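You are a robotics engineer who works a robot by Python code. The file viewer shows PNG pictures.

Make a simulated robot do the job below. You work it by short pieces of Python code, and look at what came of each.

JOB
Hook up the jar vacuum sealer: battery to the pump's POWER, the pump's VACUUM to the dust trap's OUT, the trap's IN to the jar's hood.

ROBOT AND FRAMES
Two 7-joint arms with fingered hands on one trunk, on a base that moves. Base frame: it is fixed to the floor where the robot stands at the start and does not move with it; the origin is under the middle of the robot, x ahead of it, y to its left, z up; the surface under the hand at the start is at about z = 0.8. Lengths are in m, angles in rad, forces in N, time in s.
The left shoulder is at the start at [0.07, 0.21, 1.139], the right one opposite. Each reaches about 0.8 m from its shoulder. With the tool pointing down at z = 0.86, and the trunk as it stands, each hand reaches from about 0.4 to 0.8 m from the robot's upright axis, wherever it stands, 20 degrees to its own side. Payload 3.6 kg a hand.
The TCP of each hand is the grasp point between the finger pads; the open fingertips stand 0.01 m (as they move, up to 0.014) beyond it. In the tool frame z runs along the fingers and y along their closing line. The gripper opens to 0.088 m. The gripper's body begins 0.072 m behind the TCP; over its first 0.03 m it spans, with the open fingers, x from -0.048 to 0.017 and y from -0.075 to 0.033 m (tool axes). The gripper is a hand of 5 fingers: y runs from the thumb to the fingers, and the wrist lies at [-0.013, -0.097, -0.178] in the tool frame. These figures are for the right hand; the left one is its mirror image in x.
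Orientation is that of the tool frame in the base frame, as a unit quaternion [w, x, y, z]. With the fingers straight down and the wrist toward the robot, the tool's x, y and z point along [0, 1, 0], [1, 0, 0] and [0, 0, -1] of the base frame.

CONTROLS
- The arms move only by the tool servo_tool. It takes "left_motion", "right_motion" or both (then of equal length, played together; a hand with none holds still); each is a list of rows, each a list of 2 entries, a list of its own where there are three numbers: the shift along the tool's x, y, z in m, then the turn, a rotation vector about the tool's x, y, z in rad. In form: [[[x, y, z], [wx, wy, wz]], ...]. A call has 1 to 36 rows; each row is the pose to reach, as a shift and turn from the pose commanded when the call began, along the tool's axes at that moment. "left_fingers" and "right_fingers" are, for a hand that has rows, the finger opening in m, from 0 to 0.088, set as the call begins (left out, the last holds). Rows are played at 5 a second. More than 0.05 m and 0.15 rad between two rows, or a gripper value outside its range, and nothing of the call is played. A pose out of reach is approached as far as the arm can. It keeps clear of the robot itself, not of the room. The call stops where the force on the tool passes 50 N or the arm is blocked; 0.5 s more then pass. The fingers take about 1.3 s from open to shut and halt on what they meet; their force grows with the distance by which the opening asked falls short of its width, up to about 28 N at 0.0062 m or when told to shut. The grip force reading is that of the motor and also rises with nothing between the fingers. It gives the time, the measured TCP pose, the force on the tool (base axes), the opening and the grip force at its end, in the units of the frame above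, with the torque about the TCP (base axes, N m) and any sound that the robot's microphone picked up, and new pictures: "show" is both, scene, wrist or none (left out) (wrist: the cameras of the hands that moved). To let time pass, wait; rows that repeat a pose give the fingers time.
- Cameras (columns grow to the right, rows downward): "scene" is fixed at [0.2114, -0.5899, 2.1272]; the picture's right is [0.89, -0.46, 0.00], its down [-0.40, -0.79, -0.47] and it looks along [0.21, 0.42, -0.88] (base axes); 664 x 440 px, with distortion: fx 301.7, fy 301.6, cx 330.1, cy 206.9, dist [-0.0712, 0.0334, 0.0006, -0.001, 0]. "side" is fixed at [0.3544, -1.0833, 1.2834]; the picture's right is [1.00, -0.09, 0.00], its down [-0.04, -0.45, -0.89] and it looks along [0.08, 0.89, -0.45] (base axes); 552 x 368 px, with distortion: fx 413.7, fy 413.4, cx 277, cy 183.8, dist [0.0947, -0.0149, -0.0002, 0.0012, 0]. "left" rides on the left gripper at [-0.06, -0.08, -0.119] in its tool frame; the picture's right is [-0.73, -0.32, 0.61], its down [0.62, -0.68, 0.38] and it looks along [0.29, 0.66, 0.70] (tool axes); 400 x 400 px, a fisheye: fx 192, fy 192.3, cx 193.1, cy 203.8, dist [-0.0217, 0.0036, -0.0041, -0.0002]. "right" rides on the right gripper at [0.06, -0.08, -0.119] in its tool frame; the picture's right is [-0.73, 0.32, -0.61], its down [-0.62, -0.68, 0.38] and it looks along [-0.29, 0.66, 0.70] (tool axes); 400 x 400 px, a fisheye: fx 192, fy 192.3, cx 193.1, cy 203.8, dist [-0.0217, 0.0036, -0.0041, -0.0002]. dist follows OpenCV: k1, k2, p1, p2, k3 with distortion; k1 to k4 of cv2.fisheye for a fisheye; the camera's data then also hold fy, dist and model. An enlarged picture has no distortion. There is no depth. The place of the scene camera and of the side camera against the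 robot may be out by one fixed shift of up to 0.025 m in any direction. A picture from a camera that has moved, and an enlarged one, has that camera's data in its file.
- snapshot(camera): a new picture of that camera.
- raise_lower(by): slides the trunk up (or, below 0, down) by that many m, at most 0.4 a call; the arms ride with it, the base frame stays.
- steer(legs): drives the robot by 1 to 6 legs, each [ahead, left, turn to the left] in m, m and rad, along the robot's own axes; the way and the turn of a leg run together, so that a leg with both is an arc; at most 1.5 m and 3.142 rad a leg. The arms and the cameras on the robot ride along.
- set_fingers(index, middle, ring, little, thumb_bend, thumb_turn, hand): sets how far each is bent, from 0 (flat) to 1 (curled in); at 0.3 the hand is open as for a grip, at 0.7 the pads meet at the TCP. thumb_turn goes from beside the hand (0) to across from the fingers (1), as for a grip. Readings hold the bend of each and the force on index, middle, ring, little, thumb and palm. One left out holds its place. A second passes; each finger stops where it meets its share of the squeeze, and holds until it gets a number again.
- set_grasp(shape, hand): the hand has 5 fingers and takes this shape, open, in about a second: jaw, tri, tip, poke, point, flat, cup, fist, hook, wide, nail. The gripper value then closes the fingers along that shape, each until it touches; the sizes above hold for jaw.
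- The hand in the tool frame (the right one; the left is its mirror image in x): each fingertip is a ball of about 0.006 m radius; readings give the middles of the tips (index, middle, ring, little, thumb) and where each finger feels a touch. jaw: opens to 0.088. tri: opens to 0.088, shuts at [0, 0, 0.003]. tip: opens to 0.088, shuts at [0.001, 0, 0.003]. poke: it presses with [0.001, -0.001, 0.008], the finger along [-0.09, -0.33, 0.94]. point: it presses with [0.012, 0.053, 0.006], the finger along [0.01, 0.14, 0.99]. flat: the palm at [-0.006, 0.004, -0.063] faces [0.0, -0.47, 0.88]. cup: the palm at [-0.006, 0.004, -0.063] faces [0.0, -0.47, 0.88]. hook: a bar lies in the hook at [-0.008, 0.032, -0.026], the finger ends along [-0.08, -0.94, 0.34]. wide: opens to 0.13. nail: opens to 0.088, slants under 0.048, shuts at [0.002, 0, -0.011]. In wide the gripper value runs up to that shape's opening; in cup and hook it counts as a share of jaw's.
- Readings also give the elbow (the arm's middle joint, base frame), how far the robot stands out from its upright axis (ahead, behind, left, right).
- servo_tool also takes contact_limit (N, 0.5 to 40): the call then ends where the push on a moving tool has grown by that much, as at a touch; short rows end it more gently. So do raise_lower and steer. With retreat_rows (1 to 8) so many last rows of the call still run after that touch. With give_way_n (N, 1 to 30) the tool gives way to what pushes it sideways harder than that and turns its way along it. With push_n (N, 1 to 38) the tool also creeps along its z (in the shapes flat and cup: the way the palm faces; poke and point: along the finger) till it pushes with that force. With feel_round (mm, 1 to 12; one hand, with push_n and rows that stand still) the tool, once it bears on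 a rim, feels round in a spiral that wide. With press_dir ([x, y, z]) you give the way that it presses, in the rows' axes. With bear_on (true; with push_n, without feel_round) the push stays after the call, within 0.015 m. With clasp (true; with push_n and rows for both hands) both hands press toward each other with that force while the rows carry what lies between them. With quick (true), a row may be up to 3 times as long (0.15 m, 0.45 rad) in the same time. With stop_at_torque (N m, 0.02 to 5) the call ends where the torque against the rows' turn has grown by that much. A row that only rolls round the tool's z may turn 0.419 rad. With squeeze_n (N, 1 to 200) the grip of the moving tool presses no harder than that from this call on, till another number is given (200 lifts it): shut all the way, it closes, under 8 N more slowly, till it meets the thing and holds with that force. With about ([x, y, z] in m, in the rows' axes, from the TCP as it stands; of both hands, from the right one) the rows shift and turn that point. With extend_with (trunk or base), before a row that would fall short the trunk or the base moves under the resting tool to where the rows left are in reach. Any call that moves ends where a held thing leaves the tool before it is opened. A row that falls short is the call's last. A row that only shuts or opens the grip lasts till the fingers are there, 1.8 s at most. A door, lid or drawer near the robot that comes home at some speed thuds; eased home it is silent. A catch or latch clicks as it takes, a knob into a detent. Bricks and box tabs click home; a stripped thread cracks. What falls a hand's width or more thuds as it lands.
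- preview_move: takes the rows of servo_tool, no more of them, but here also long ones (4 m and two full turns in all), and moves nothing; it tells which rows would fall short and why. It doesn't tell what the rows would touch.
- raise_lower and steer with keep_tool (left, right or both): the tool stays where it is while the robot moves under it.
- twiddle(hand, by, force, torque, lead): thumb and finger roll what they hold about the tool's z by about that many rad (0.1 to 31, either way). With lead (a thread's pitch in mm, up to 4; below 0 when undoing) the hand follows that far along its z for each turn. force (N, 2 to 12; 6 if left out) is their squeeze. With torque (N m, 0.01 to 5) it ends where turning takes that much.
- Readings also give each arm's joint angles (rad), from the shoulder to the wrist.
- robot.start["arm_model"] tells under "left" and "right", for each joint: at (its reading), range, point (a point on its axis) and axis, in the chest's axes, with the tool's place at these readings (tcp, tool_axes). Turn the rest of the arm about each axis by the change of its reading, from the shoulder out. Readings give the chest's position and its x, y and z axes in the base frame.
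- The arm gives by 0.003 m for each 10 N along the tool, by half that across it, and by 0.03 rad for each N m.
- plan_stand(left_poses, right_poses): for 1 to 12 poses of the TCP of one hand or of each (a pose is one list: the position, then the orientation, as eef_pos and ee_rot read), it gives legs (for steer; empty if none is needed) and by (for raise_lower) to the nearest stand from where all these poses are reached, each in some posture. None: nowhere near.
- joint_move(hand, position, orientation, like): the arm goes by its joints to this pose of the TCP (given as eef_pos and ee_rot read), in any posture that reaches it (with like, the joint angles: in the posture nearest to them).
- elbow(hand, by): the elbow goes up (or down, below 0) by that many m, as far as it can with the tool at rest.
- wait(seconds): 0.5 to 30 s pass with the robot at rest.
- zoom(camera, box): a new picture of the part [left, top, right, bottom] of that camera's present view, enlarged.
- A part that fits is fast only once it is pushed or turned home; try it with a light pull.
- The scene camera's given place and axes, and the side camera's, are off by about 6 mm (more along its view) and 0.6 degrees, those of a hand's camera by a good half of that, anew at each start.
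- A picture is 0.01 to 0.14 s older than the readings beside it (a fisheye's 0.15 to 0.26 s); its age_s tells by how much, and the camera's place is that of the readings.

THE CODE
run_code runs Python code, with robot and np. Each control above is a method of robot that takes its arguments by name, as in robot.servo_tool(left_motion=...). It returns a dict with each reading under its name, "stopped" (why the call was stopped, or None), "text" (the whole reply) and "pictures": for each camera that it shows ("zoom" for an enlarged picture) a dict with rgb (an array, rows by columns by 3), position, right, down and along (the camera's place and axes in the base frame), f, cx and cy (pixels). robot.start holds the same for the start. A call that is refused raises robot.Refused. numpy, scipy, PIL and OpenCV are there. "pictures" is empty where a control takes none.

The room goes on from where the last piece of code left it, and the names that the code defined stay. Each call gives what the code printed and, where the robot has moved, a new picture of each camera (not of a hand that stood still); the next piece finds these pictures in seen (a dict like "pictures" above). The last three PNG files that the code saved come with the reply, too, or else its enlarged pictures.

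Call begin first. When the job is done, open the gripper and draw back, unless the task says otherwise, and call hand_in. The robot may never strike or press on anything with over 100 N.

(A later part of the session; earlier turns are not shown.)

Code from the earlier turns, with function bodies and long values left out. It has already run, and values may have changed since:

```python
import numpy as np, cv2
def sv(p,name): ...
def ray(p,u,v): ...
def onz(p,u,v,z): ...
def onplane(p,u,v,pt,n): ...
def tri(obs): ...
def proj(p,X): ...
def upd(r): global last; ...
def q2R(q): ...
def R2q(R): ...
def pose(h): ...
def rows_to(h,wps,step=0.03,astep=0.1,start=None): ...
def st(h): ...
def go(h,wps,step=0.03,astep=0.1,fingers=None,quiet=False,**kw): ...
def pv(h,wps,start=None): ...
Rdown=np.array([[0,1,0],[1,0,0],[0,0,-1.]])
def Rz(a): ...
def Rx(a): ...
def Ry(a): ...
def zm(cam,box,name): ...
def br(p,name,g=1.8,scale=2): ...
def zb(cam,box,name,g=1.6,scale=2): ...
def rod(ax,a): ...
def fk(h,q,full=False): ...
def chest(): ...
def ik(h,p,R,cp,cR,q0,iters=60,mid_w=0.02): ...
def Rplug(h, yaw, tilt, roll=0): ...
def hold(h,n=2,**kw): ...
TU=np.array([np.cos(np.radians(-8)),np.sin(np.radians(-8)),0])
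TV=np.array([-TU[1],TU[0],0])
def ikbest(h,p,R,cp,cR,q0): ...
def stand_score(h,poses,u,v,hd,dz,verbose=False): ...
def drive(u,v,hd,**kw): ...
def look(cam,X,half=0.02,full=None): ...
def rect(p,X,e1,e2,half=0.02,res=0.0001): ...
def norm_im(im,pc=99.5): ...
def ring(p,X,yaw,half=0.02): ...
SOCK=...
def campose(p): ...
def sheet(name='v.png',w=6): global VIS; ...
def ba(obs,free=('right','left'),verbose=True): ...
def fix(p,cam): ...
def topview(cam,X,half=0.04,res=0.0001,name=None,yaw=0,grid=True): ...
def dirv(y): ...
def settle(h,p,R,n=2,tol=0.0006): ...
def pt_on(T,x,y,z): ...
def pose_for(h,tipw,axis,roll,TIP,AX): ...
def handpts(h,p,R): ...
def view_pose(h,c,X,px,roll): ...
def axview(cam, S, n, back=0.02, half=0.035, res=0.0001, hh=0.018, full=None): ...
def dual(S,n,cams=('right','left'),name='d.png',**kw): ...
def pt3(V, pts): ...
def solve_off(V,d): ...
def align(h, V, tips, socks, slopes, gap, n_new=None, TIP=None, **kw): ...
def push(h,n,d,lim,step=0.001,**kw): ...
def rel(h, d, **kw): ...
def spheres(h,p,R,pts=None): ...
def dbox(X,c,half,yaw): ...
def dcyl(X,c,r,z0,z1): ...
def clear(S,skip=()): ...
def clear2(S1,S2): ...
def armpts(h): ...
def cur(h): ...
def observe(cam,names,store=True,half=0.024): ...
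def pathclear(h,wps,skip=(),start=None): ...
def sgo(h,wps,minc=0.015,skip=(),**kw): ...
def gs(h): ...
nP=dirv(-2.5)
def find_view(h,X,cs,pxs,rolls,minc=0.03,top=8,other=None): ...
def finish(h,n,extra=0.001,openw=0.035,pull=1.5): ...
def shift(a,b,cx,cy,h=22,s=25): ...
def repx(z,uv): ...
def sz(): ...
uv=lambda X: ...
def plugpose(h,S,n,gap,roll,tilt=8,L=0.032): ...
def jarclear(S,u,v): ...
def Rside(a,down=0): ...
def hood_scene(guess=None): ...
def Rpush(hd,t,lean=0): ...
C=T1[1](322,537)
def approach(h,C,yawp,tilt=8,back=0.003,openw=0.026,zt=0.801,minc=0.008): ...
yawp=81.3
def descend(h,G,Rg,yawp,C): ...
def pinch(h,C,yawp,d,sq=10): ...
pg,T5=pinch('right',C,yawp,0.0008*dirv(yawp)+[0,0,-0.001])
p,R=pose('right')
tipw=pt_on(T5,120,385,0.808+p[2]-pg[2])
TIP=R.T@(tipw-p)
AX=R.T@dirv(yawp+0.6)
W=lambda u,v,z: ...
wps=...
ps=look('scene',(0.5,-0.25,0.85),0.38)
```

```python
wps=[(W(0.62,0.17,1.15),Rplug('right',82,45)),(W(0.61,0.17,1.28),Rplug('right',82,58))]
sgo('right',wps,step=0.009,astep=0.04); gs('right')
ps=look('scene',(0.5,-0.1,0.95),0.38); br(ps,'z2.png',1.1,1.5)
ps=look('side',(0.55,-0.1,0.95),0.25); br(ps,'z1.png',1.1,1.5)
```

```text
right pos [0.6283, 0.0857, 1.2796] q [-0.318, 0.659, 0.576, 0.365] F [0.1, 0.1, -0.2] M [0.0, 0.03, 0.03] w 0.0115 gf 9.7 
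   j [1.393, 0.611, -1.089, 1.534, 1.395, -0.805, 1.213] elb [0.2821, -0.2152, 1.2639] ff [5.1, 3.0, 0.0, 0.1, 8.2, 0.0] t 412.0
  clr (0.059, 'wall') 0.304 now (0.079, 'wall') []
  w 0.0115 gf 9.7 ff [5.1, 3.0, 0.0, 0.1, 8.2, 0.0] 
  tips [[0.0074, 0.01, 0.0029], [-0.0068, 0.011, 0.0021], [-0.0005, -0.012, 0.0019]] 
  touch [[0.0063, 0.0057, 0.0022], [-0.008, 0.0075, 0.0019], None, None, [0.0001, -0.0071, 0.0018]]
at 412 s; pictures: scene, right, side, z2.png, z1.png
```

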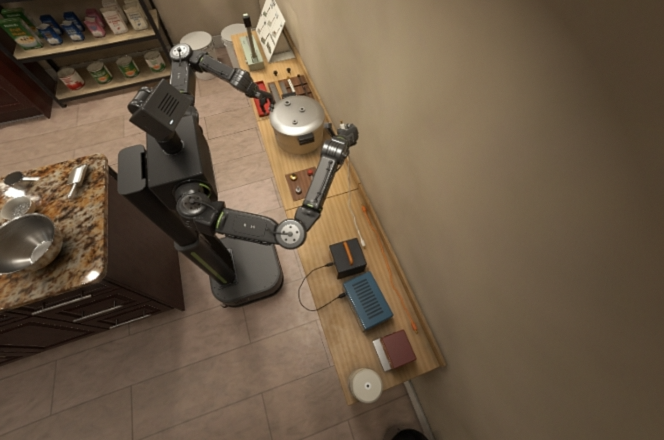

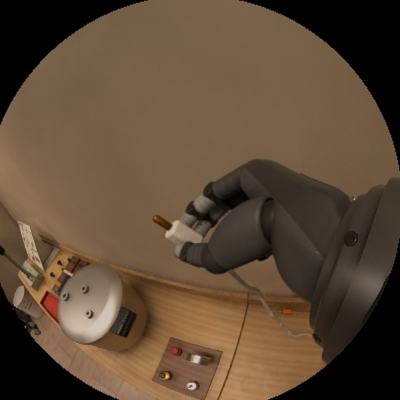

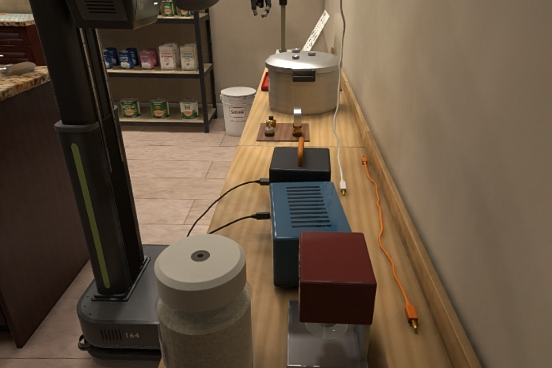

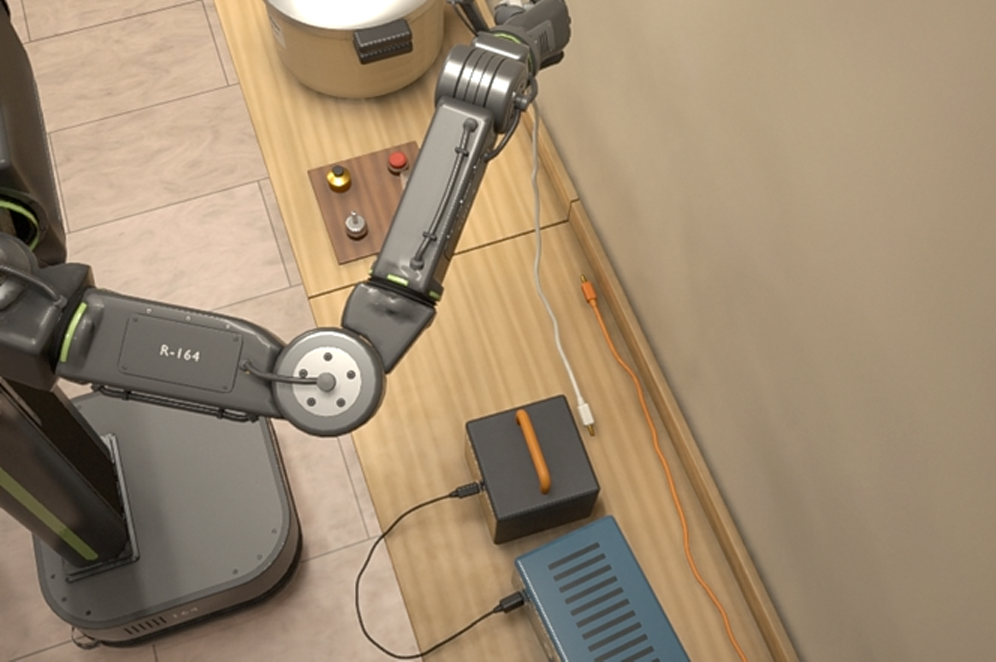

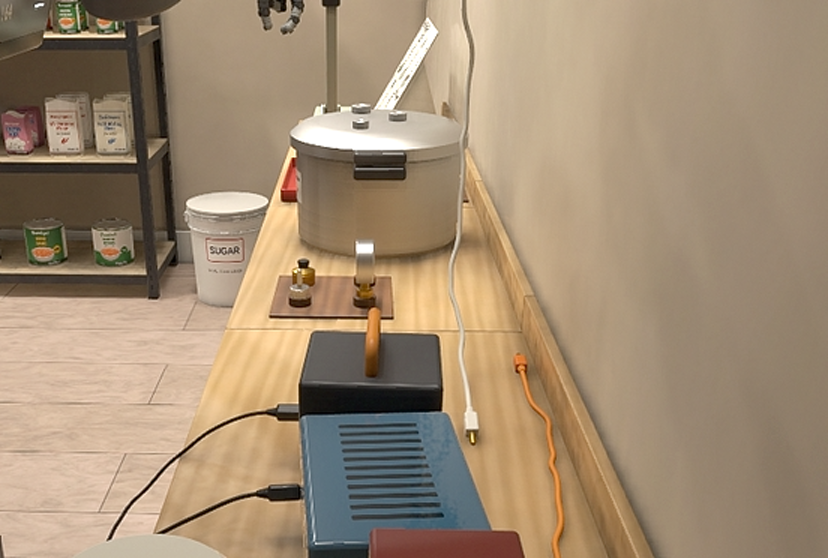

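```python
wps=[(W(0.60,0.20,1.35),Rplug('right',82,65)),(W(0.50,0.19,1.355),Rplug('right',95,65)),(W(0.42,0.14,1.355),Rplug('right',100,65))]
pv('right',wps)
sgo('right',wps[:1],step=0.008,astep=0.04); gs('right')
ps=look('scene',(0.5,-0.05,0.9),0.3); br(ps,'z2.png',1.1,1.5)
ps=look('side',(0.55,-0.1,0.95),0.25); br(ps,'z1.png',1.1,1.5)
```

```text
every row is in reach
right fingertips at the last pose, as now bent (base frame): [[0.443, 0.086, 1.36], [0.445, 0.08, 1.348], [0.441, 0.02, 1.359], [0.441, 0.013, 1.351], [0.422, 0.079, 1.354]]
right pos [0.6209, 0.1136, 1.3501] q [-0.352, 0.635, 0.556, 0.405] F [0.0, -0.1, -1.0] M [-0.01, 0.0, -0.01] w 0.0115 gf 9.9 
   j [1.461, 0.55, -1.025, 1.532, 1.391, -0.824, 1.342] elb [0.2935, -0.1995, 1.2804] ff [5.1, 3.0, 0.1, 0.0, 8.1, 0.1] t 414.8
  clr (0.08, 'wall') 0.295 now (0.09, 'wall') []
  w 0.0115 gf 9.9 ff [5.1, 3.0, 0.1, 0.0, 8.1, 0.1] 
  tips [[0.0074, 0.01, 0.0029], [-0.0068, 0.011, 0.0021], [-0.0005, -0.012, 0.0019]] 
  touch [[0.0073, 0.0065, 0.0034], [-0.0075, 0.0068, 0.0019], None, None, [0.0, -0.0072, 0.0022]]
at 417 s; pictures: scene, right, side, z2.png, z1.png
```

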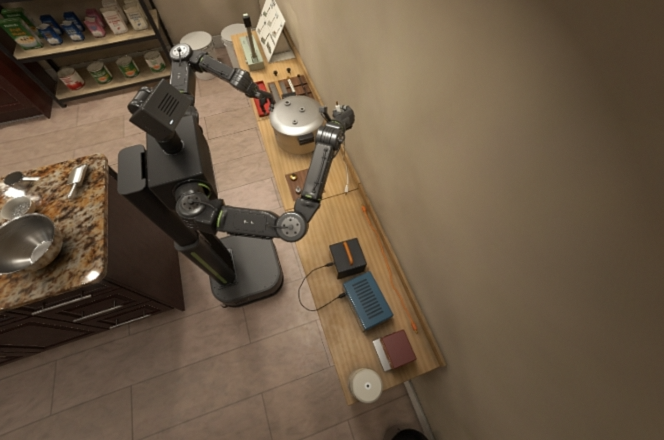

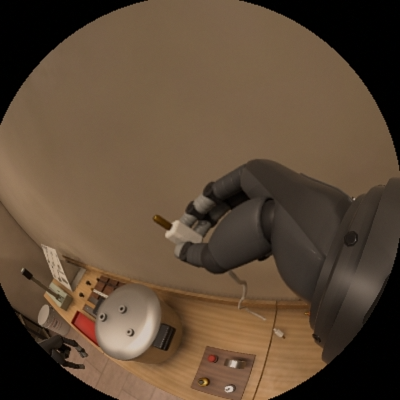

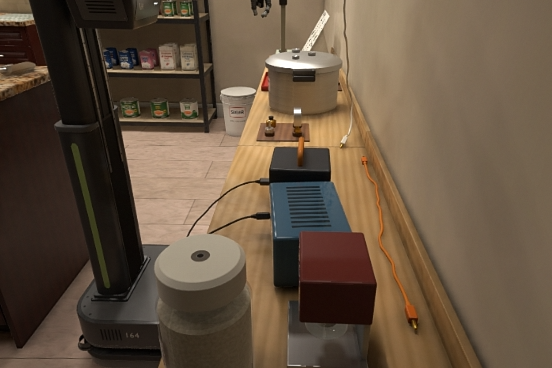

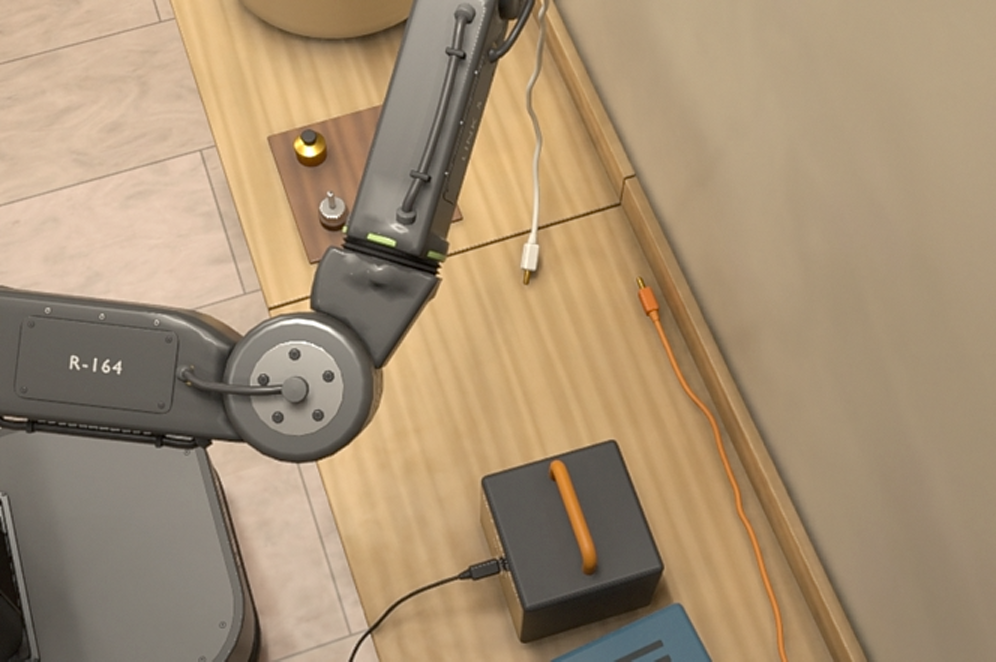

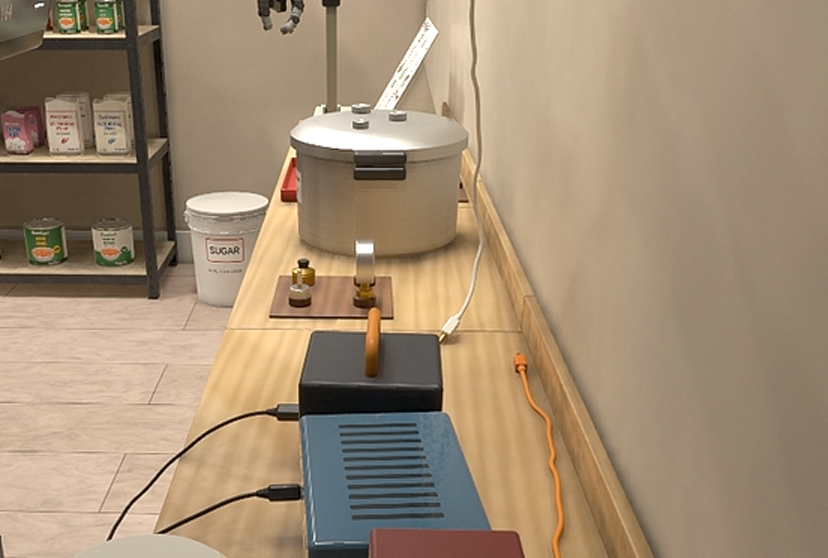

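```python
wps=[(W(0.50,0.165,1.355),Rplug('right',82,65)),(W(0.42,0.12,1.35),Rplug('right',78,65)),(W(0.38,0.03,1.34),Rplug('right',72,62))]
pv('right',wps)
sgo('right',wps,step=0.009,astep=0.04); gs('right')
ps=look('scene',(0.45,-0.05,0.9),0.3); br(ps,'z2.png',1.1,1.5)
ps=look('side',(0.45,-0.1,0.95),0.25); br(ps,'z1.png',1.1,1.5)
```

```text
every row is in reach
right fingertips at the last pose, as now bent (base frame): [[0.391, -0.02, 1.345], [0.39, -0.027, 1.333], [0.358, -0.076, 1.347], [0.354, -0.084, 1.34], [0.369, -0.017, 1.338]]
right pos [0.3779, -0.0224, 1.341] q [-0.304, 0.695, 0.498, 0.419] F [-0.1, 0.8, 0.8] M [0.02, -0.02, -0.01] w 0.0111 gf 10.1 
   j [1.344, 1.536, -0.819, 2.452, 1.59, -0.77, 1.674] elb [0.0322, -0.331, 1.3062] ff [5.0, 3.0, 0.0, 0.0, 8.0, 0.0] t 426.3
  clr (0.099, 'wall') 0.264 now (0.317, 'wall') []
  w 0.0111 gf 10.1 ff [5.0, 3.0, 0.0, 0.0, 8.0, 0.0] 
  tips [[0.0074, 0.01, 0.0029], [-0.0068, 0.011, 0.0021], [-0.0005, -0.012, 0.0019]] 
  touch [[0.0066, 0.0059, 0.004], [-0.0076, 0.0071, 0.0017], None, None, [0.0007, -0.0065, 0.0018]]
at 427 s; pictures: scene, right, side, z2.png, z1.png
```

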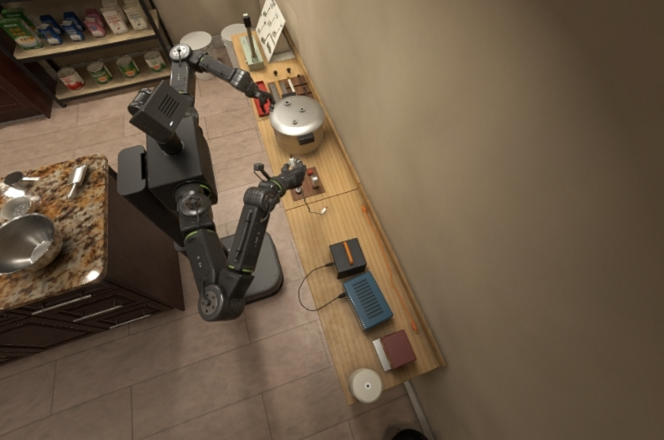

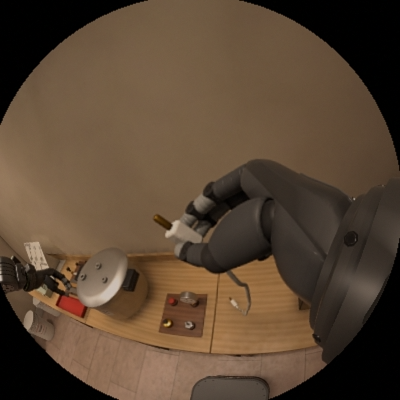

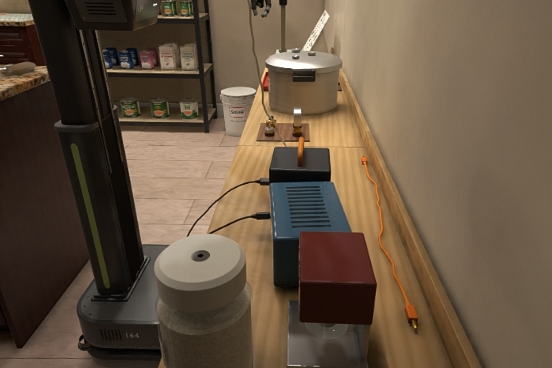

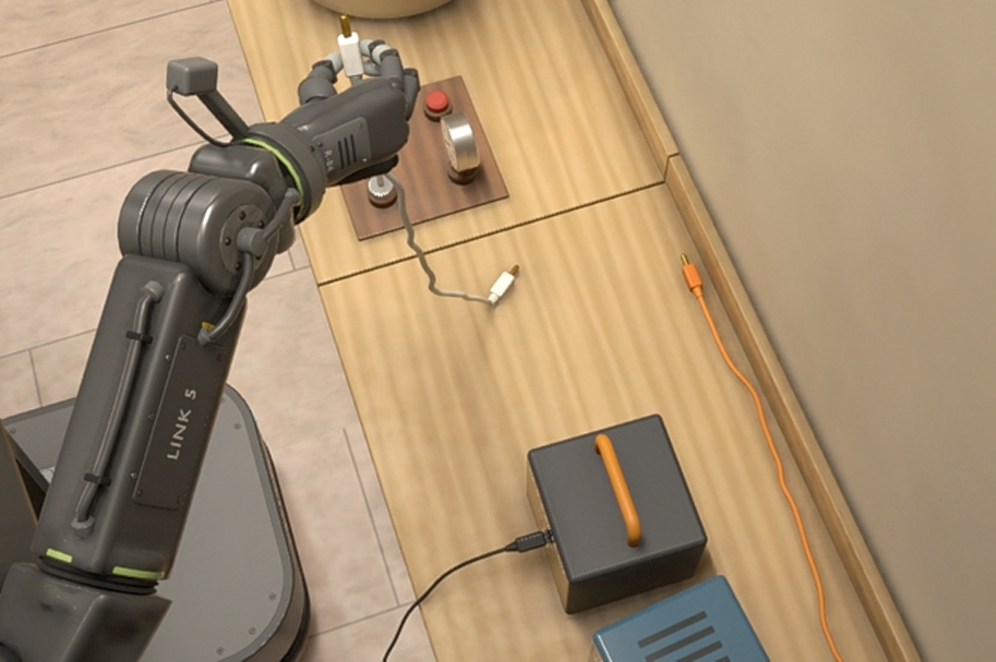

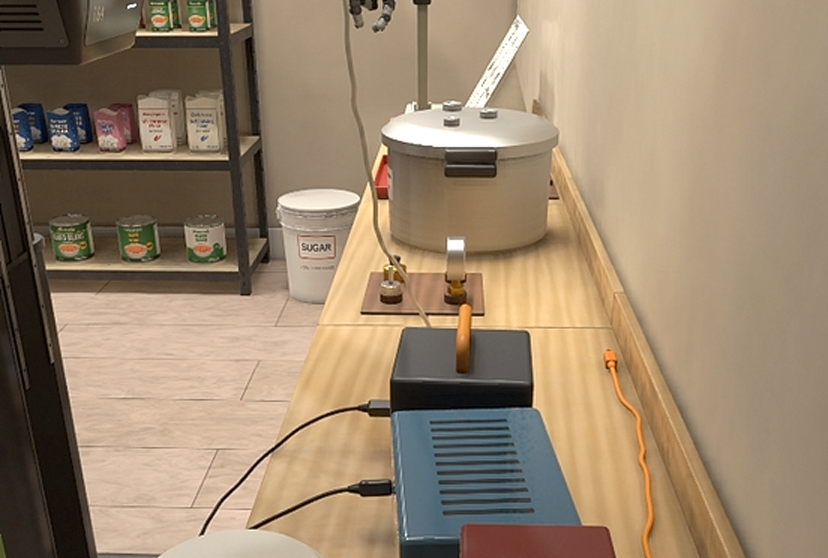

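```python
wps=[(W(0.38,-0.15,1.28),Rplug('right',55,50,5)),(W(0.38,-0.29,1.17),Rplug('right',35,35,10)),(W(0.385,-0.38,1.04),Rplug('right',18,20,15))]
Pp=pose_for('right',SOCK['VAC'][0]-0.035*nP,nP,20,TIP,AX); print(uv(Pp[0]))
pv('right',wps+[Pp])
sgo('right',wps[:2],step=0.012,astep=0.04); gs('right')
sgo('right',wps[2:],step=0.01,astep=0.04); gs('right')
ps=look('scene',(0.40,-0.2,0.9),0.35); br(ps,'z2.png',1.1,1.5)
```

```text
[ 0.4042 -0.458 ]
every row is in reach
right fingertips at the last pose, as now bent (base frame): [[0.347, -0.52, 0.844], [0.333, -0.52, 0.843], [0.311, -0.523, 0.899], [0.301, -0.523, 0.902], [0.341, -0.499, 0.852]]
right pos [0.3397, -0.3401, 1.1687] q [-0.167, 0.914, 0.261, 0.261] F [0.0, 0.4, 0.3] M [-0.01, 0.02, 0.0] w 0.0105 gf 10.5 
   j [1.114, 1.986, -1.168, 2.046, 1.578, -0.754, 1.227] elb [-0.0839, -0.2999, 1.3473] ff [4.7, 3.4, 0.0, 0.0, 8.0, 0.0] t 434.0
  clr (0.242, 'handle') 0.368 now (0.239, 'handle') []
  w 0.0105 gf 10.5 ff [4.7, 3.4, 0.0, 0.0, 8.0, 0.0] 
  tips [[0.0074, 0.01, 0.0029], [-0.0082, 0.0111, 0.003], [-0.0004, -0.0107, 0.0019]] 
  touch [[0.0068, 0.006, 0.0029], [-0.0081, 0.007, 0.0026], None, None, [-0.0005, -0.0066, 0.0022]]
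right pos [0.3285, -0.4291, 1.041] q [-0.155, 0.967, 0.132, 0.15] F [0.5, 0.2, -0.7] M [-0.01, -0.01, -0.03] w 0.0108 gf 9.7 
   j [0.927, 1.768, -1.264, 1.719, 1.353, -0.799, 1.382] elb [-0.0231, -0.3217, 1.3198] ff [5.0, 3.3, 0.0, 0.0, 8.2, 0.1] t 437.8
  clr (0.142, 'pump') 0.641 now (0.143, 'pump') []
  w 0.0108 gf 9.7 ff [5.0, 3.3, 0.0, 0.0, 8.2, 0.1] 
  tips [[0.0074, 0.01, 0.0029], [-0.0078, 0.0109, 0.0021], [0.0003, -0.0124, 0.0021]] 
  touch [[0.0071, 0.0061, 0.0029], [-0.0079, 0.0079, 0.0019], None, None, [-0.0004, -0.0074, 0.002]]
at 438 s; pictures: scene, right, side, z2.png
```

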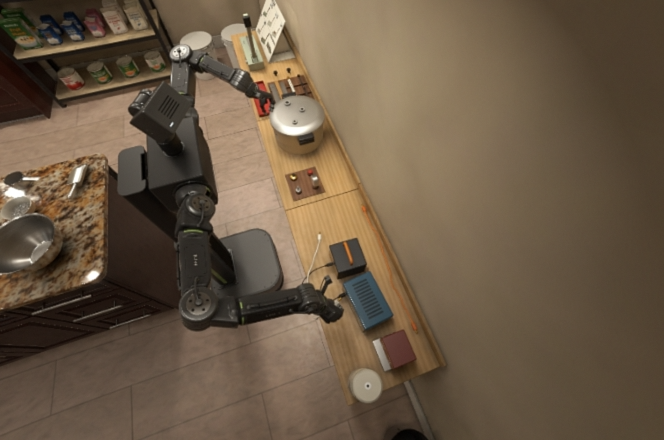

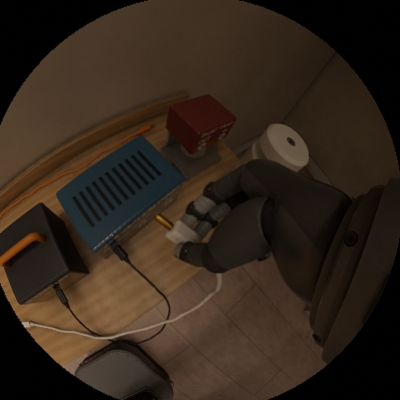

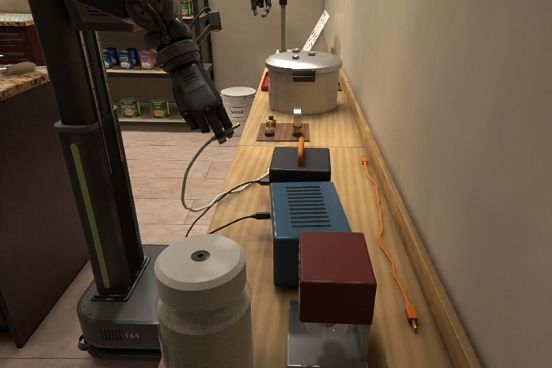

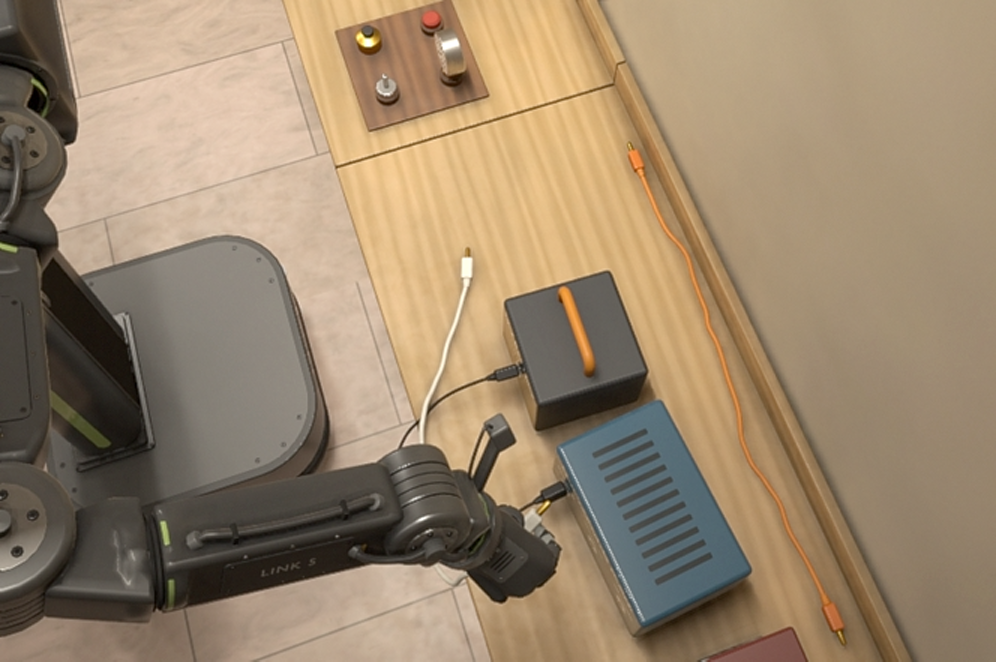

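```python
mid=(W(0.395,-0.43,0.93),Rplug('right',5,12,18))
sgo('right',[mid],step=0.008,astep=0.03); gs('right')
ps=look('scene',(0.40,-0.2,0.9),0.35); br(ps,'z2.png',1.1,1.5)
sgo('right',[Pp],step=0.006,astep=0.03); gs('right'); upd(robot.wait(seconds=0.5))
ps=look('scene',(0.40,-0.2,0.9),0.35); br(ps,'z2.png',1.1,1.5)
V=dual(SOCK['VAC'][0],nP,cams=('right','side'),half=0.045,back=0.028)
```

```text
right pos [0.3293, -0.4823, 0.9291] q [-0.16, 0.982, 0.027, 0.096] F [-0.5, -0.1, -0.5] M [-0.03, -0.01, 0.01] w 0.0106 gf 10.1 
   j [0.822, 1.478, -1.319, 1.299, 1.323, -0.798, 1.422] elb [0.0438, -0.326, 1.2592] ff [4.7, 3.3, 0.0, 0.1, 8.0, 0.0] t 441.7
  clr (0.059, 'pump') 0.72 now (0.061, 'pump') []
  w 0.0106 gf 10.1 ff [4.7, 3.3, 0.0, 0.1, 8.0, 0.0] 
  tips [[0.0074, 0.01, 0.0029], [-0.0082, 0.0105, 0.0031], [-0.0009, -0.0119, 0.0017]] 
  touch [[0.008, 0.0058, 0.0025], [-0.0084, 0.0073, 0.003], None, None, [-0.0002, -0.0072, 0.0014]]
right pos [0.3378, -0.5091, 0.8475] q [-0.171, 0.982, -0.038, 0.067] F [0.2, -0.2, -0.7] M [0.01, 0.0, -0.02] w 0.0106 gf 9.9 
   j [0.808, 1.152, -1.361, 0.757, 1.466, -0.784, 1.241] elb [0.1154, -0.3059, 1.1918] ff [4.7, 3.4, 0.1, 0.0, 7.8, 0.0] t 445.2
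  clr (0.032, 'table') 0.777 now (0.031, 'table') []
  w 0.0106 gf 9.9 ff [4.7, 3.4, 0.1, 0.0, 7.8, 0.0] 
  tips [[0.0074, 0.01, 0.0029], [-0.0082, 0.0105, 0.0031], [-0.0009, -0.0119, 0.0017]] 
  touch [[0.0065, 0.0062, 0.0031], [-0.0083, 0.0063, 0.002], None, None, [0.0001, -0.0066, 0.0016]]
e2 [-0.0426 -0.9751  0.2175] socket px 730 179
e2 [-0.0265 -0.6071 -0.7942] socket px 730 179
at 446 s; pictures: scene, right, side, z2.png, d.png
```

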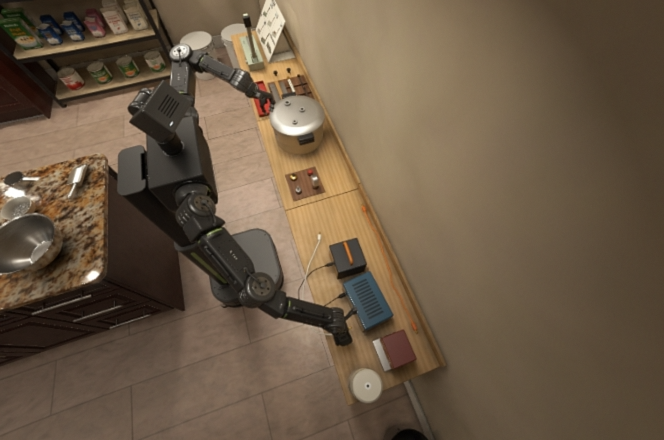

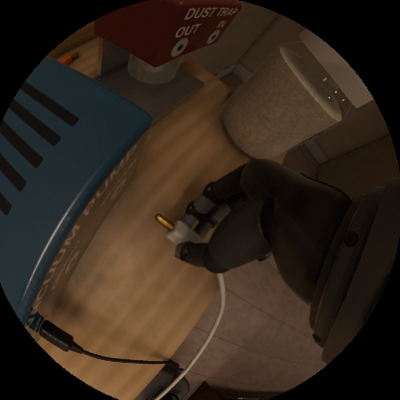

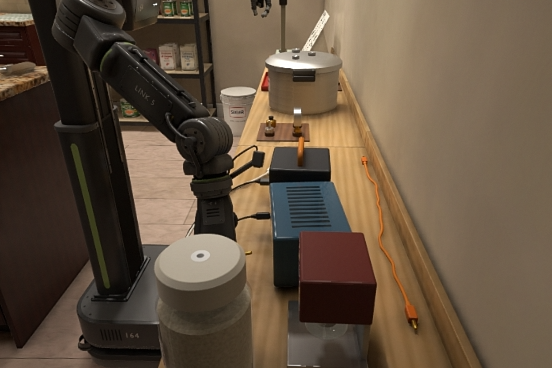

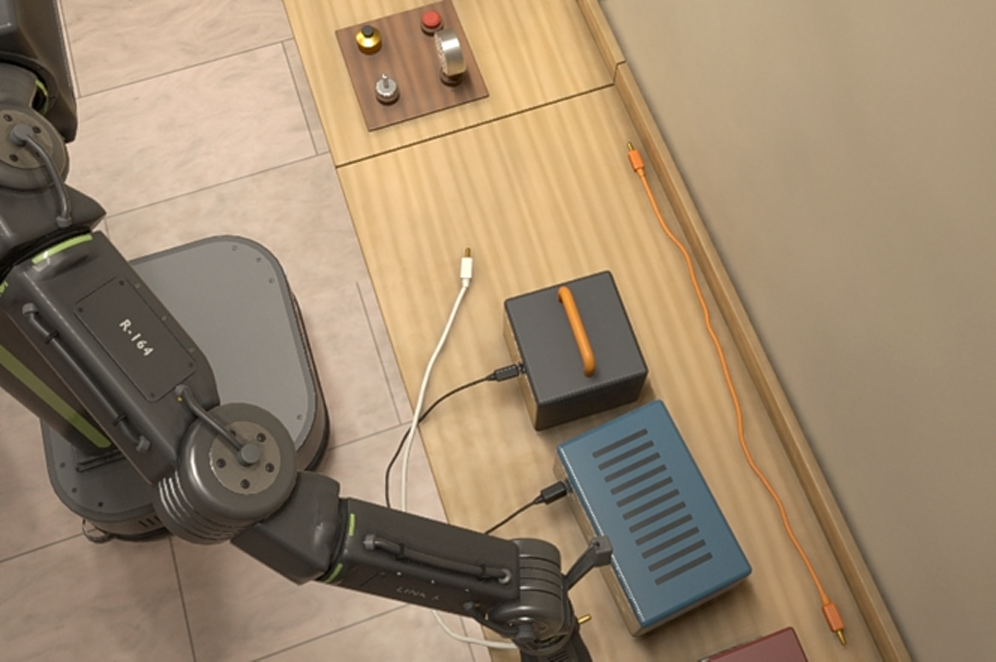

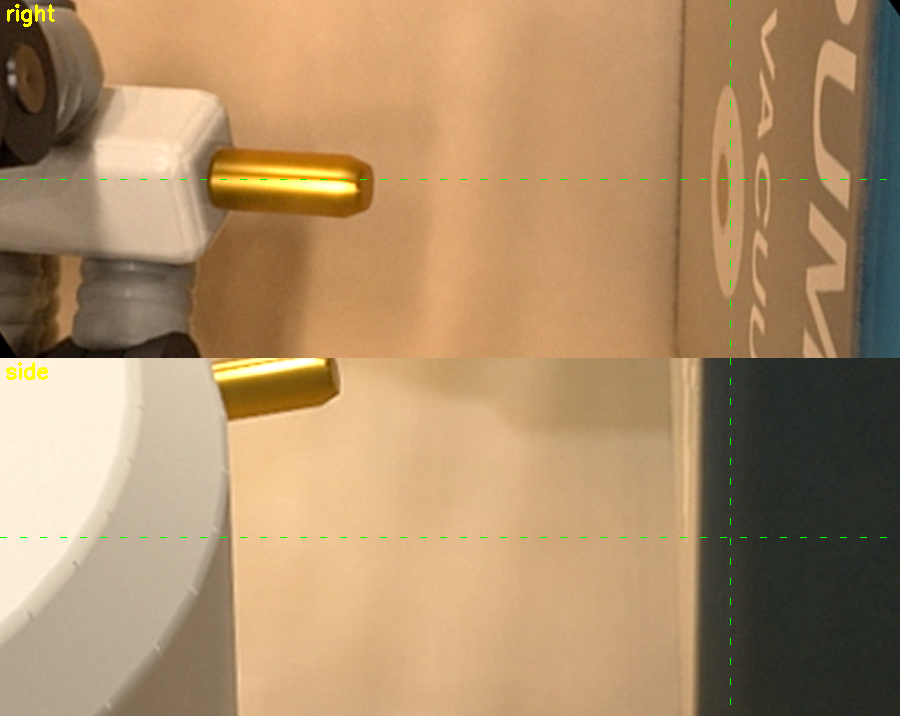

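```python
X=np.array([0.385,-0.512,0.847])
for c in [(0.36,-0.03,1.02),(0.33,-0.06,1.02),(0.35,0.02,0.98)]:
    out=find_view('left',X,[c],[(290,220),(275,150),(290,280)],range(-60,91,30),top=3)
```

```text
(np.float64(0.35), (0.36, -0.03, 1.02), (275, 150), -60, array([ 0.393, -0.121,  0.896]), (0.037, 'bat'), 0.312, array([ 0.87, -0.05, -1.57,  1.08,  1.17, -0.29,  0.79]))
(np.float64(0.33), (0.36, -0.03, 1.02), (275, 150), 0, array([ 0.454, -0.14 ,  0.959]), (0.044, 'bat'), 0.292, array([ 1.  , -0.08, -1.57,  1.15,  0.52, -0.25,  0.52]))
(np.float64(0.32), (0.36, -0.03, 1.02), (275, 150), 30, array([ 0.452, -0.156,  1.003]), (0.065, 'handle'), 0.267, array([ 1.03, -0.08, -1.57,  1.25,  0.15, -0.26,  0.4 ]))
(np.float64(0.25), (0.33, -0.06, 1.02), (290, 220), -30, array([ 0.419, -0.177,  0.964]), (0.035, 'bat'), 0.257, array([ 0.87, -0.15, -1.57,  1.04, -1.21, -0.18,  2.64]))
(np.float64(0.25), (0.33, -0.06, 1.02), (275, 150), 0, array([ 0.432, -0.163,  0.957]), (0.033, 'bat'), 0.263, array([ 0.96, -0.15, -1.57,  1.15,  0.23, -0.37,  0.8 ]))
(np.float64(0.24), (0.33, -0.06, 1.02), (290, 220), 0, array([ 0.414, -0.191,  1.   ]), (0.061, 'bat'), 0.233, array([ 0.94, -0.17, -1.57,  1.06, -1.78, -0.11,  2.76]))
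(np.float64(0.5), (0.35, 0.02, 0.98), (275, 150), 30, array([ 0.444, -0.106,  0.976]), (0.066, 'cooker'), 0.316, array([ 0.92,  0.09, -1.57,  1.4 , -0.49, -0.22,  0.95]))
(np.float64(0.5), (0.35, 0.02, 0.98), (275, 150), 60, array([ 0.419, -0.117,  1.014]), (0.065, 'cooker'), 0.281, array([ 0.9 ,  0.09, -1.57,  1.52, -0.67, -0.25,  0.58]))
(np.float64(0.49), (0.35, 0.02, 0.98), (275, 150), 0, array([ 0.446, -0.095,  0.931]), (0.047, 'gauge'), 0.338, array([ 0.89,  0.08, -1.57,  1.28, -0.15, -0.15,  1.11]))
at 446 s; pictures: none, as the robot has not moved
```

```python
pl,Rl=view_pose('left',np.array((0.355,-0.01,1.01)),X,(275,150),25)
wps=[((0.47,0.15,1.17),Rz(-25)@Rdown),(pl+[0,0.03,0.09],Rl),(pl,Rl)]
pv('left',wps)
sgo('left',wps,step=0.035,astep=0.11); upd(robot.wait(seconds=0.5)); gs('right')
V=dual(SOCK['VAC'][0],nP,cams=('right','left'),half=0.055,back=0.038)
```

```text
every row is in reach
left fingertips at the last pose, as now bent (base frame): [[0.441, -0.149, 0.996], [0.454, -0.147, 1.002], [0.449, -0.101, 1.032], [0.454, -0.096, 1.039], [0.451, -0.122, 0.982]]
left pos [0.4473, -0.1368, 0.9913] q [0.285, 0.932, 0.008, 0.224] F [0.4, 0.1, -0.7] M [0.01, 0.0, 0.02] w 0.0193 gf 0.0 
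   j [1.23, -0.033, -1.894, 1.342, -0.522, -0.339, 1.475] elb [0.3797, 0.3121, 1.1882] ff [0.0, 0.0, 0.0, 0.1, 0.1, 0.1] t 451.2
  clr (0.069, 'handle') 0.262 now (0.069, 'handle') []
  w 0.0091 gf 9.6 ff [4.8, 3.7, 0.0, 0.0, 8.4, 0.1] 
  tips [[0.0081, 0.0103, 0.0031], [-0.0082, 0.0105, 0.0031], [-0.0002, -0.0109, 0.0032]] 
  touch [[0.0071, 0.0056, 0.0031], [-0.0081, 0.0071, 0.0035], None, None, [-0.0003, -0.0069, 0.0035]]
e2 [-0.0425 -0.9741  0.2222] socket px 930 179
e2 [-0.0137 -0.3132  0.9496] socket px 930 179
at 452 s; pictures: scene, left, side, d.png
```

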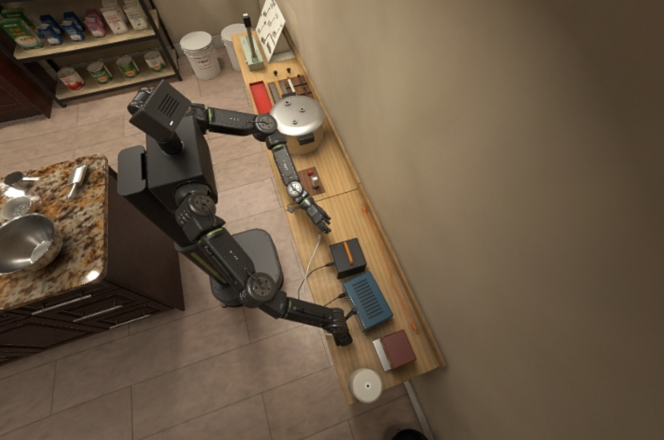

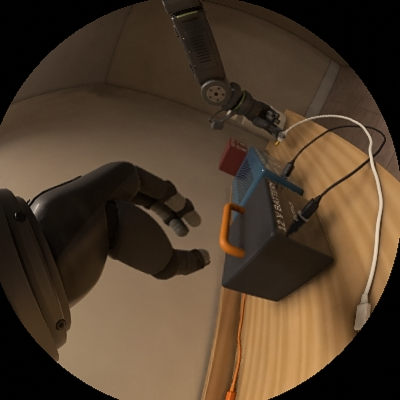

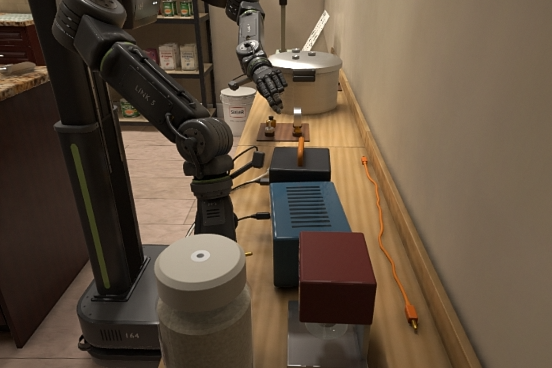

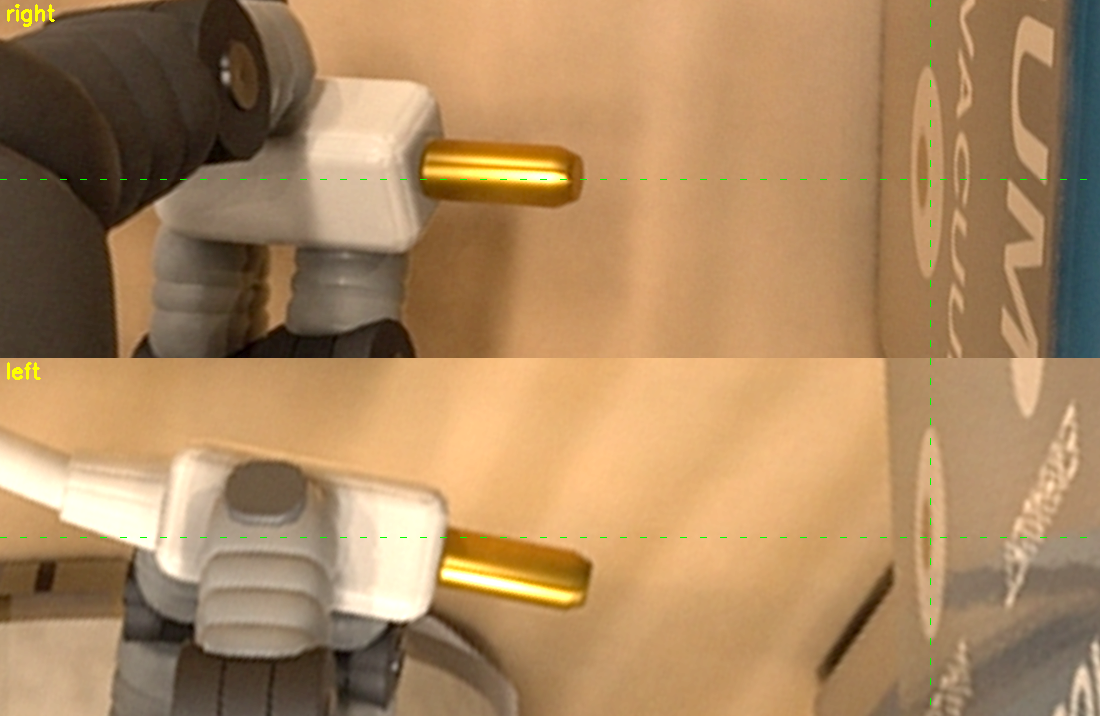

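```python
p2,R2_=align('right',V,[(582,177),(590,582)],[(927,172),(930,533)],(0.06,0.179),0.012,nP,None)
gs('right'); print(clear(cur('right'),('table',)))
V=dual(SOCK['VAC'][0],nP,cams=('right','left'),half=0.045,back=0.028)
```

```text
tip [ 0.3683 -0.5102  0.8511] sock [ 0.4024 -0.5124  0.8457] along 0.03410292603836486 shift [ 0.0221 -0.0017 -0.0054] turn deg [ 0.4471 10.2406  1.1322] tipT [ 0.0304 -0.0022  0.0012]
right pos [0.3549, -0.5134, 0.8493] q [-0.173, 0.984, -0.045, -0.001] F [-0.2, 0.6, -0.9] M [0.0, -0.04, 0.01] w 0.0105 gf 9.7 
   j [0.942, 0.853, -1.349, 0.237, 1.463, -0.939, 0.953] elb [0.1928, -0.2585, 1.1715] ff [5.4, 3.1, 0.1, 0.0, 8.5, 0.0] t 453.4
  w 0.0105 gf 9.9 ff [5.2, 3.2, 0.1, 0.1, 8.5, 0.1] 
  tips [[0.0077, 0.01, 0.0025], [-0.0066, 0.0114, 0.0027], [-0.0009, -0.0111, 0.0011]] 
  touch [[0.007, 0.0063, 0.003], [-0.0074, 0.0072, 0.0026], None, None, [0.0003, -0.0065, 0.0021]]
(0.028, 'pump')
e2 [-0.0426 -0.9753  0.217 ] socket px 730 179
e2 [-0.0137 -0.313   0.9497] socket px 730 179
at 454 s; pictures: scene, right, side, d.png
```

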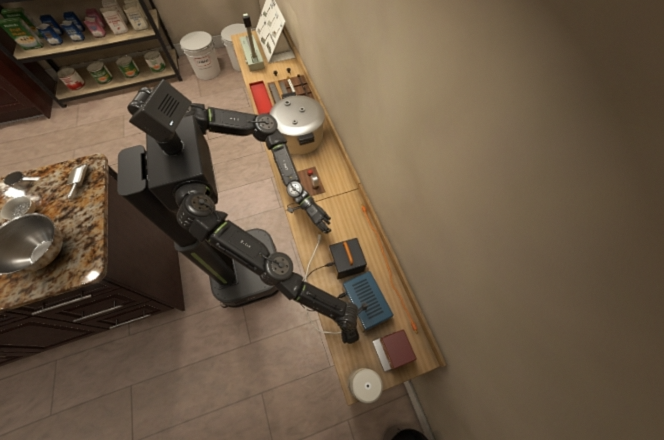

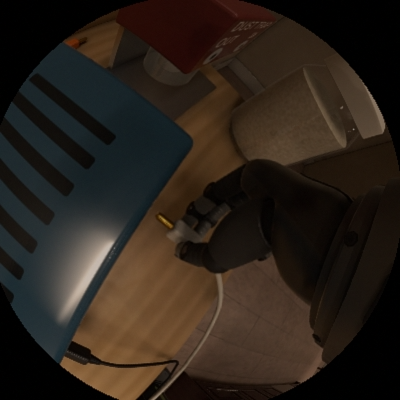

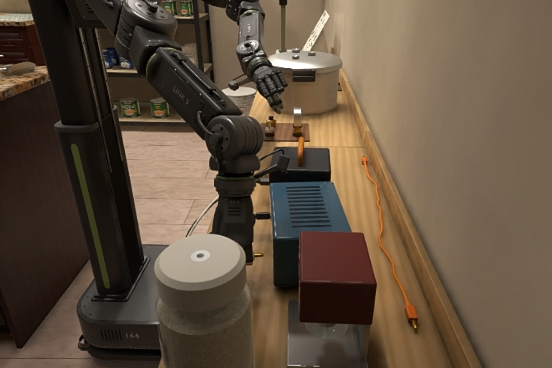

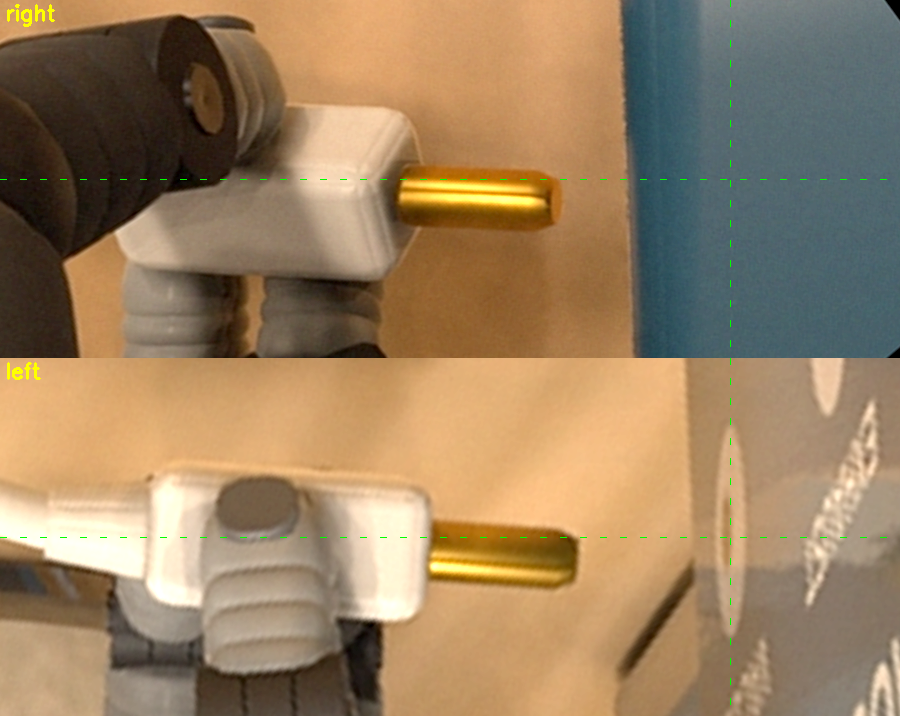

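```python
rel('right',-0.012*nP,step=0.004,rest=0)
drive(-0.03,0.09,-8,keep_tool='both'); st('right'); st('left'); gs('right')
V=dual(SOCK['VAC'][0],nP,cams=('right','left'),half=0.045,back=0.028)
```

```text
rel moved [-0.0113  0.0042  0.0016] F [0.5, 0.4, -0.9] None []
drive None [-0.0186, 0.0951, -0.148] want [-0.0172  0.0933] -0.13962634015954636 [0.525, 0.267, 0.337, 0.604]
right pos [0.3422, -0.5073, 0.8508] q [-0.171, 0.984, -0.044, 0.0] F [-0.1, 0.0, -0.4] M [-0.01, -0.01, -0.02] w 0.0102 gf 10.2 
   j [0.918, 1.164, -1.484, 1.154, 1.187, -1.019, 1.688] elb [0.0951, -0.4066, 1.2129] ff [4.8, 3.2, 0.0, 0.0, 8.2, 0.0] t 458.9
left pos [0.4476, -0.1342, 0.9931] q [0.285, 0.932, 0.008, 0.223] F [-1.2, -0.4, -0.1] M [0.01, 0.01, 0.0] w 0.0193 gf 0.0 
   j [1.215, 0.29, -1.845, 1.6, -0.62, -0.283, 1.457] elb [0.3644, 0.3153, 1.1876] ff [0.0, 0.0, 0.0, 0.1, 0.0, 0.1] t 458.9
  w 0.0102 gf 10.2 ff [4.8, 3.2, 0.0, 0.0, 8.2, 0.0] 
  tips [[0.0077, 0.01, 0.0025], [-0.0066, 0.0114, 0.0027], [-0.0006, -0.0117, 0.0027]] 
  touch [[0.007, 0.0059, 0.0027], [-0.0083, 0.0064, 0.0031], None, None, [-0.001, -0.007, 0.0038]]
e2 [-0.0422 -0.9672  0.2506] socket px 730 179
e2 [-0.0137 -0.3141  0.9493] socket px 730 179
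at 459 s; pictures: scene, right, side, d.png
```

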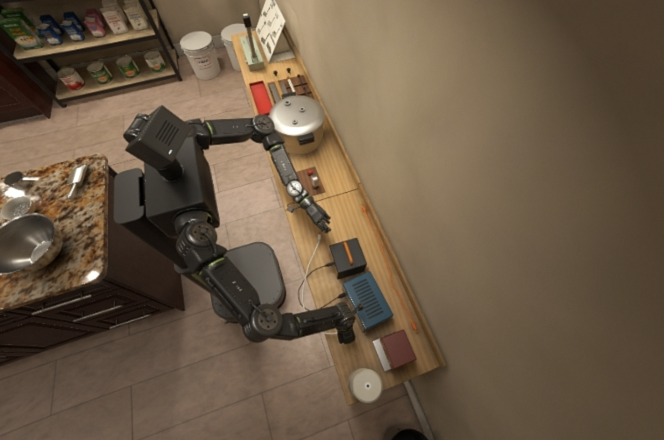

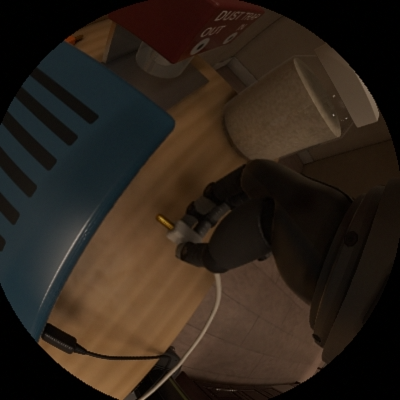

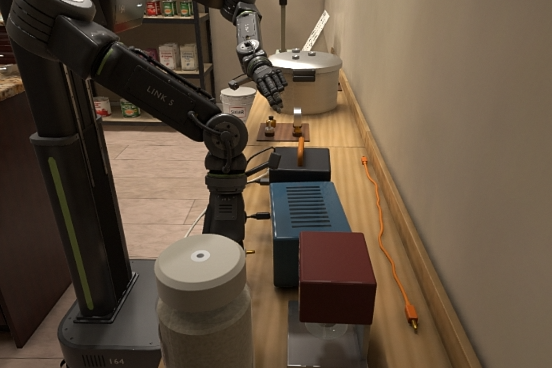

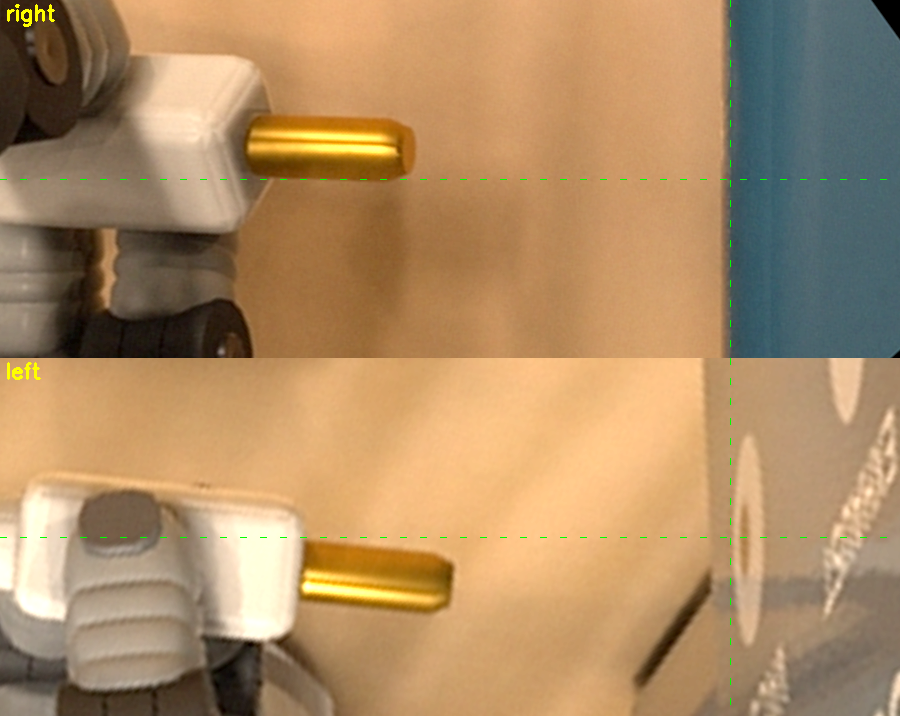

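```python
p2,R2_=align('right',V,[(415,151),(452,584)],[(730,179),(748,540)],(0.035,0.09),0.052,nP,None)
V=dual(SOCK['VAC'][0],nP,cams=('right','left'),half=0.055,back=0.04)
```

```text
tip [ 0.3737 -0.5071  0.8525] sock [ 0.4034 -0.5128  0.8464] along 0.029939754423249493 shift [-0.0222 -0.0034 -0.0062] turn deg [0.2255 5.1646 0.7244] tipT [ 0.0313 -0.0035 -0.0011]
right pos [0.3207, -0.5113, 0.8481] q [-0.172, 0.983, -0.044, -0.045] F [0.2, -1.2, -0.1] M [0.01, 0.0, -0.05] w 0.0096 gf 10.0 
   j [0.915, 1.164, -1.491, 1.131, 1.203, -1.079, 1.625] elb [0.0961, -0.4077, 1.211] ff [4.8, 3.0, 0.0, 0.0, 7.7, 0.0] t 460.9
e2 [-0.0426 -0.9749  0.2183] socket px 950 179
e2 [-0.0137 -0.3134  0.9495] socket px 950 179
at 461 s; pictures: scene, right, side, d.png
```

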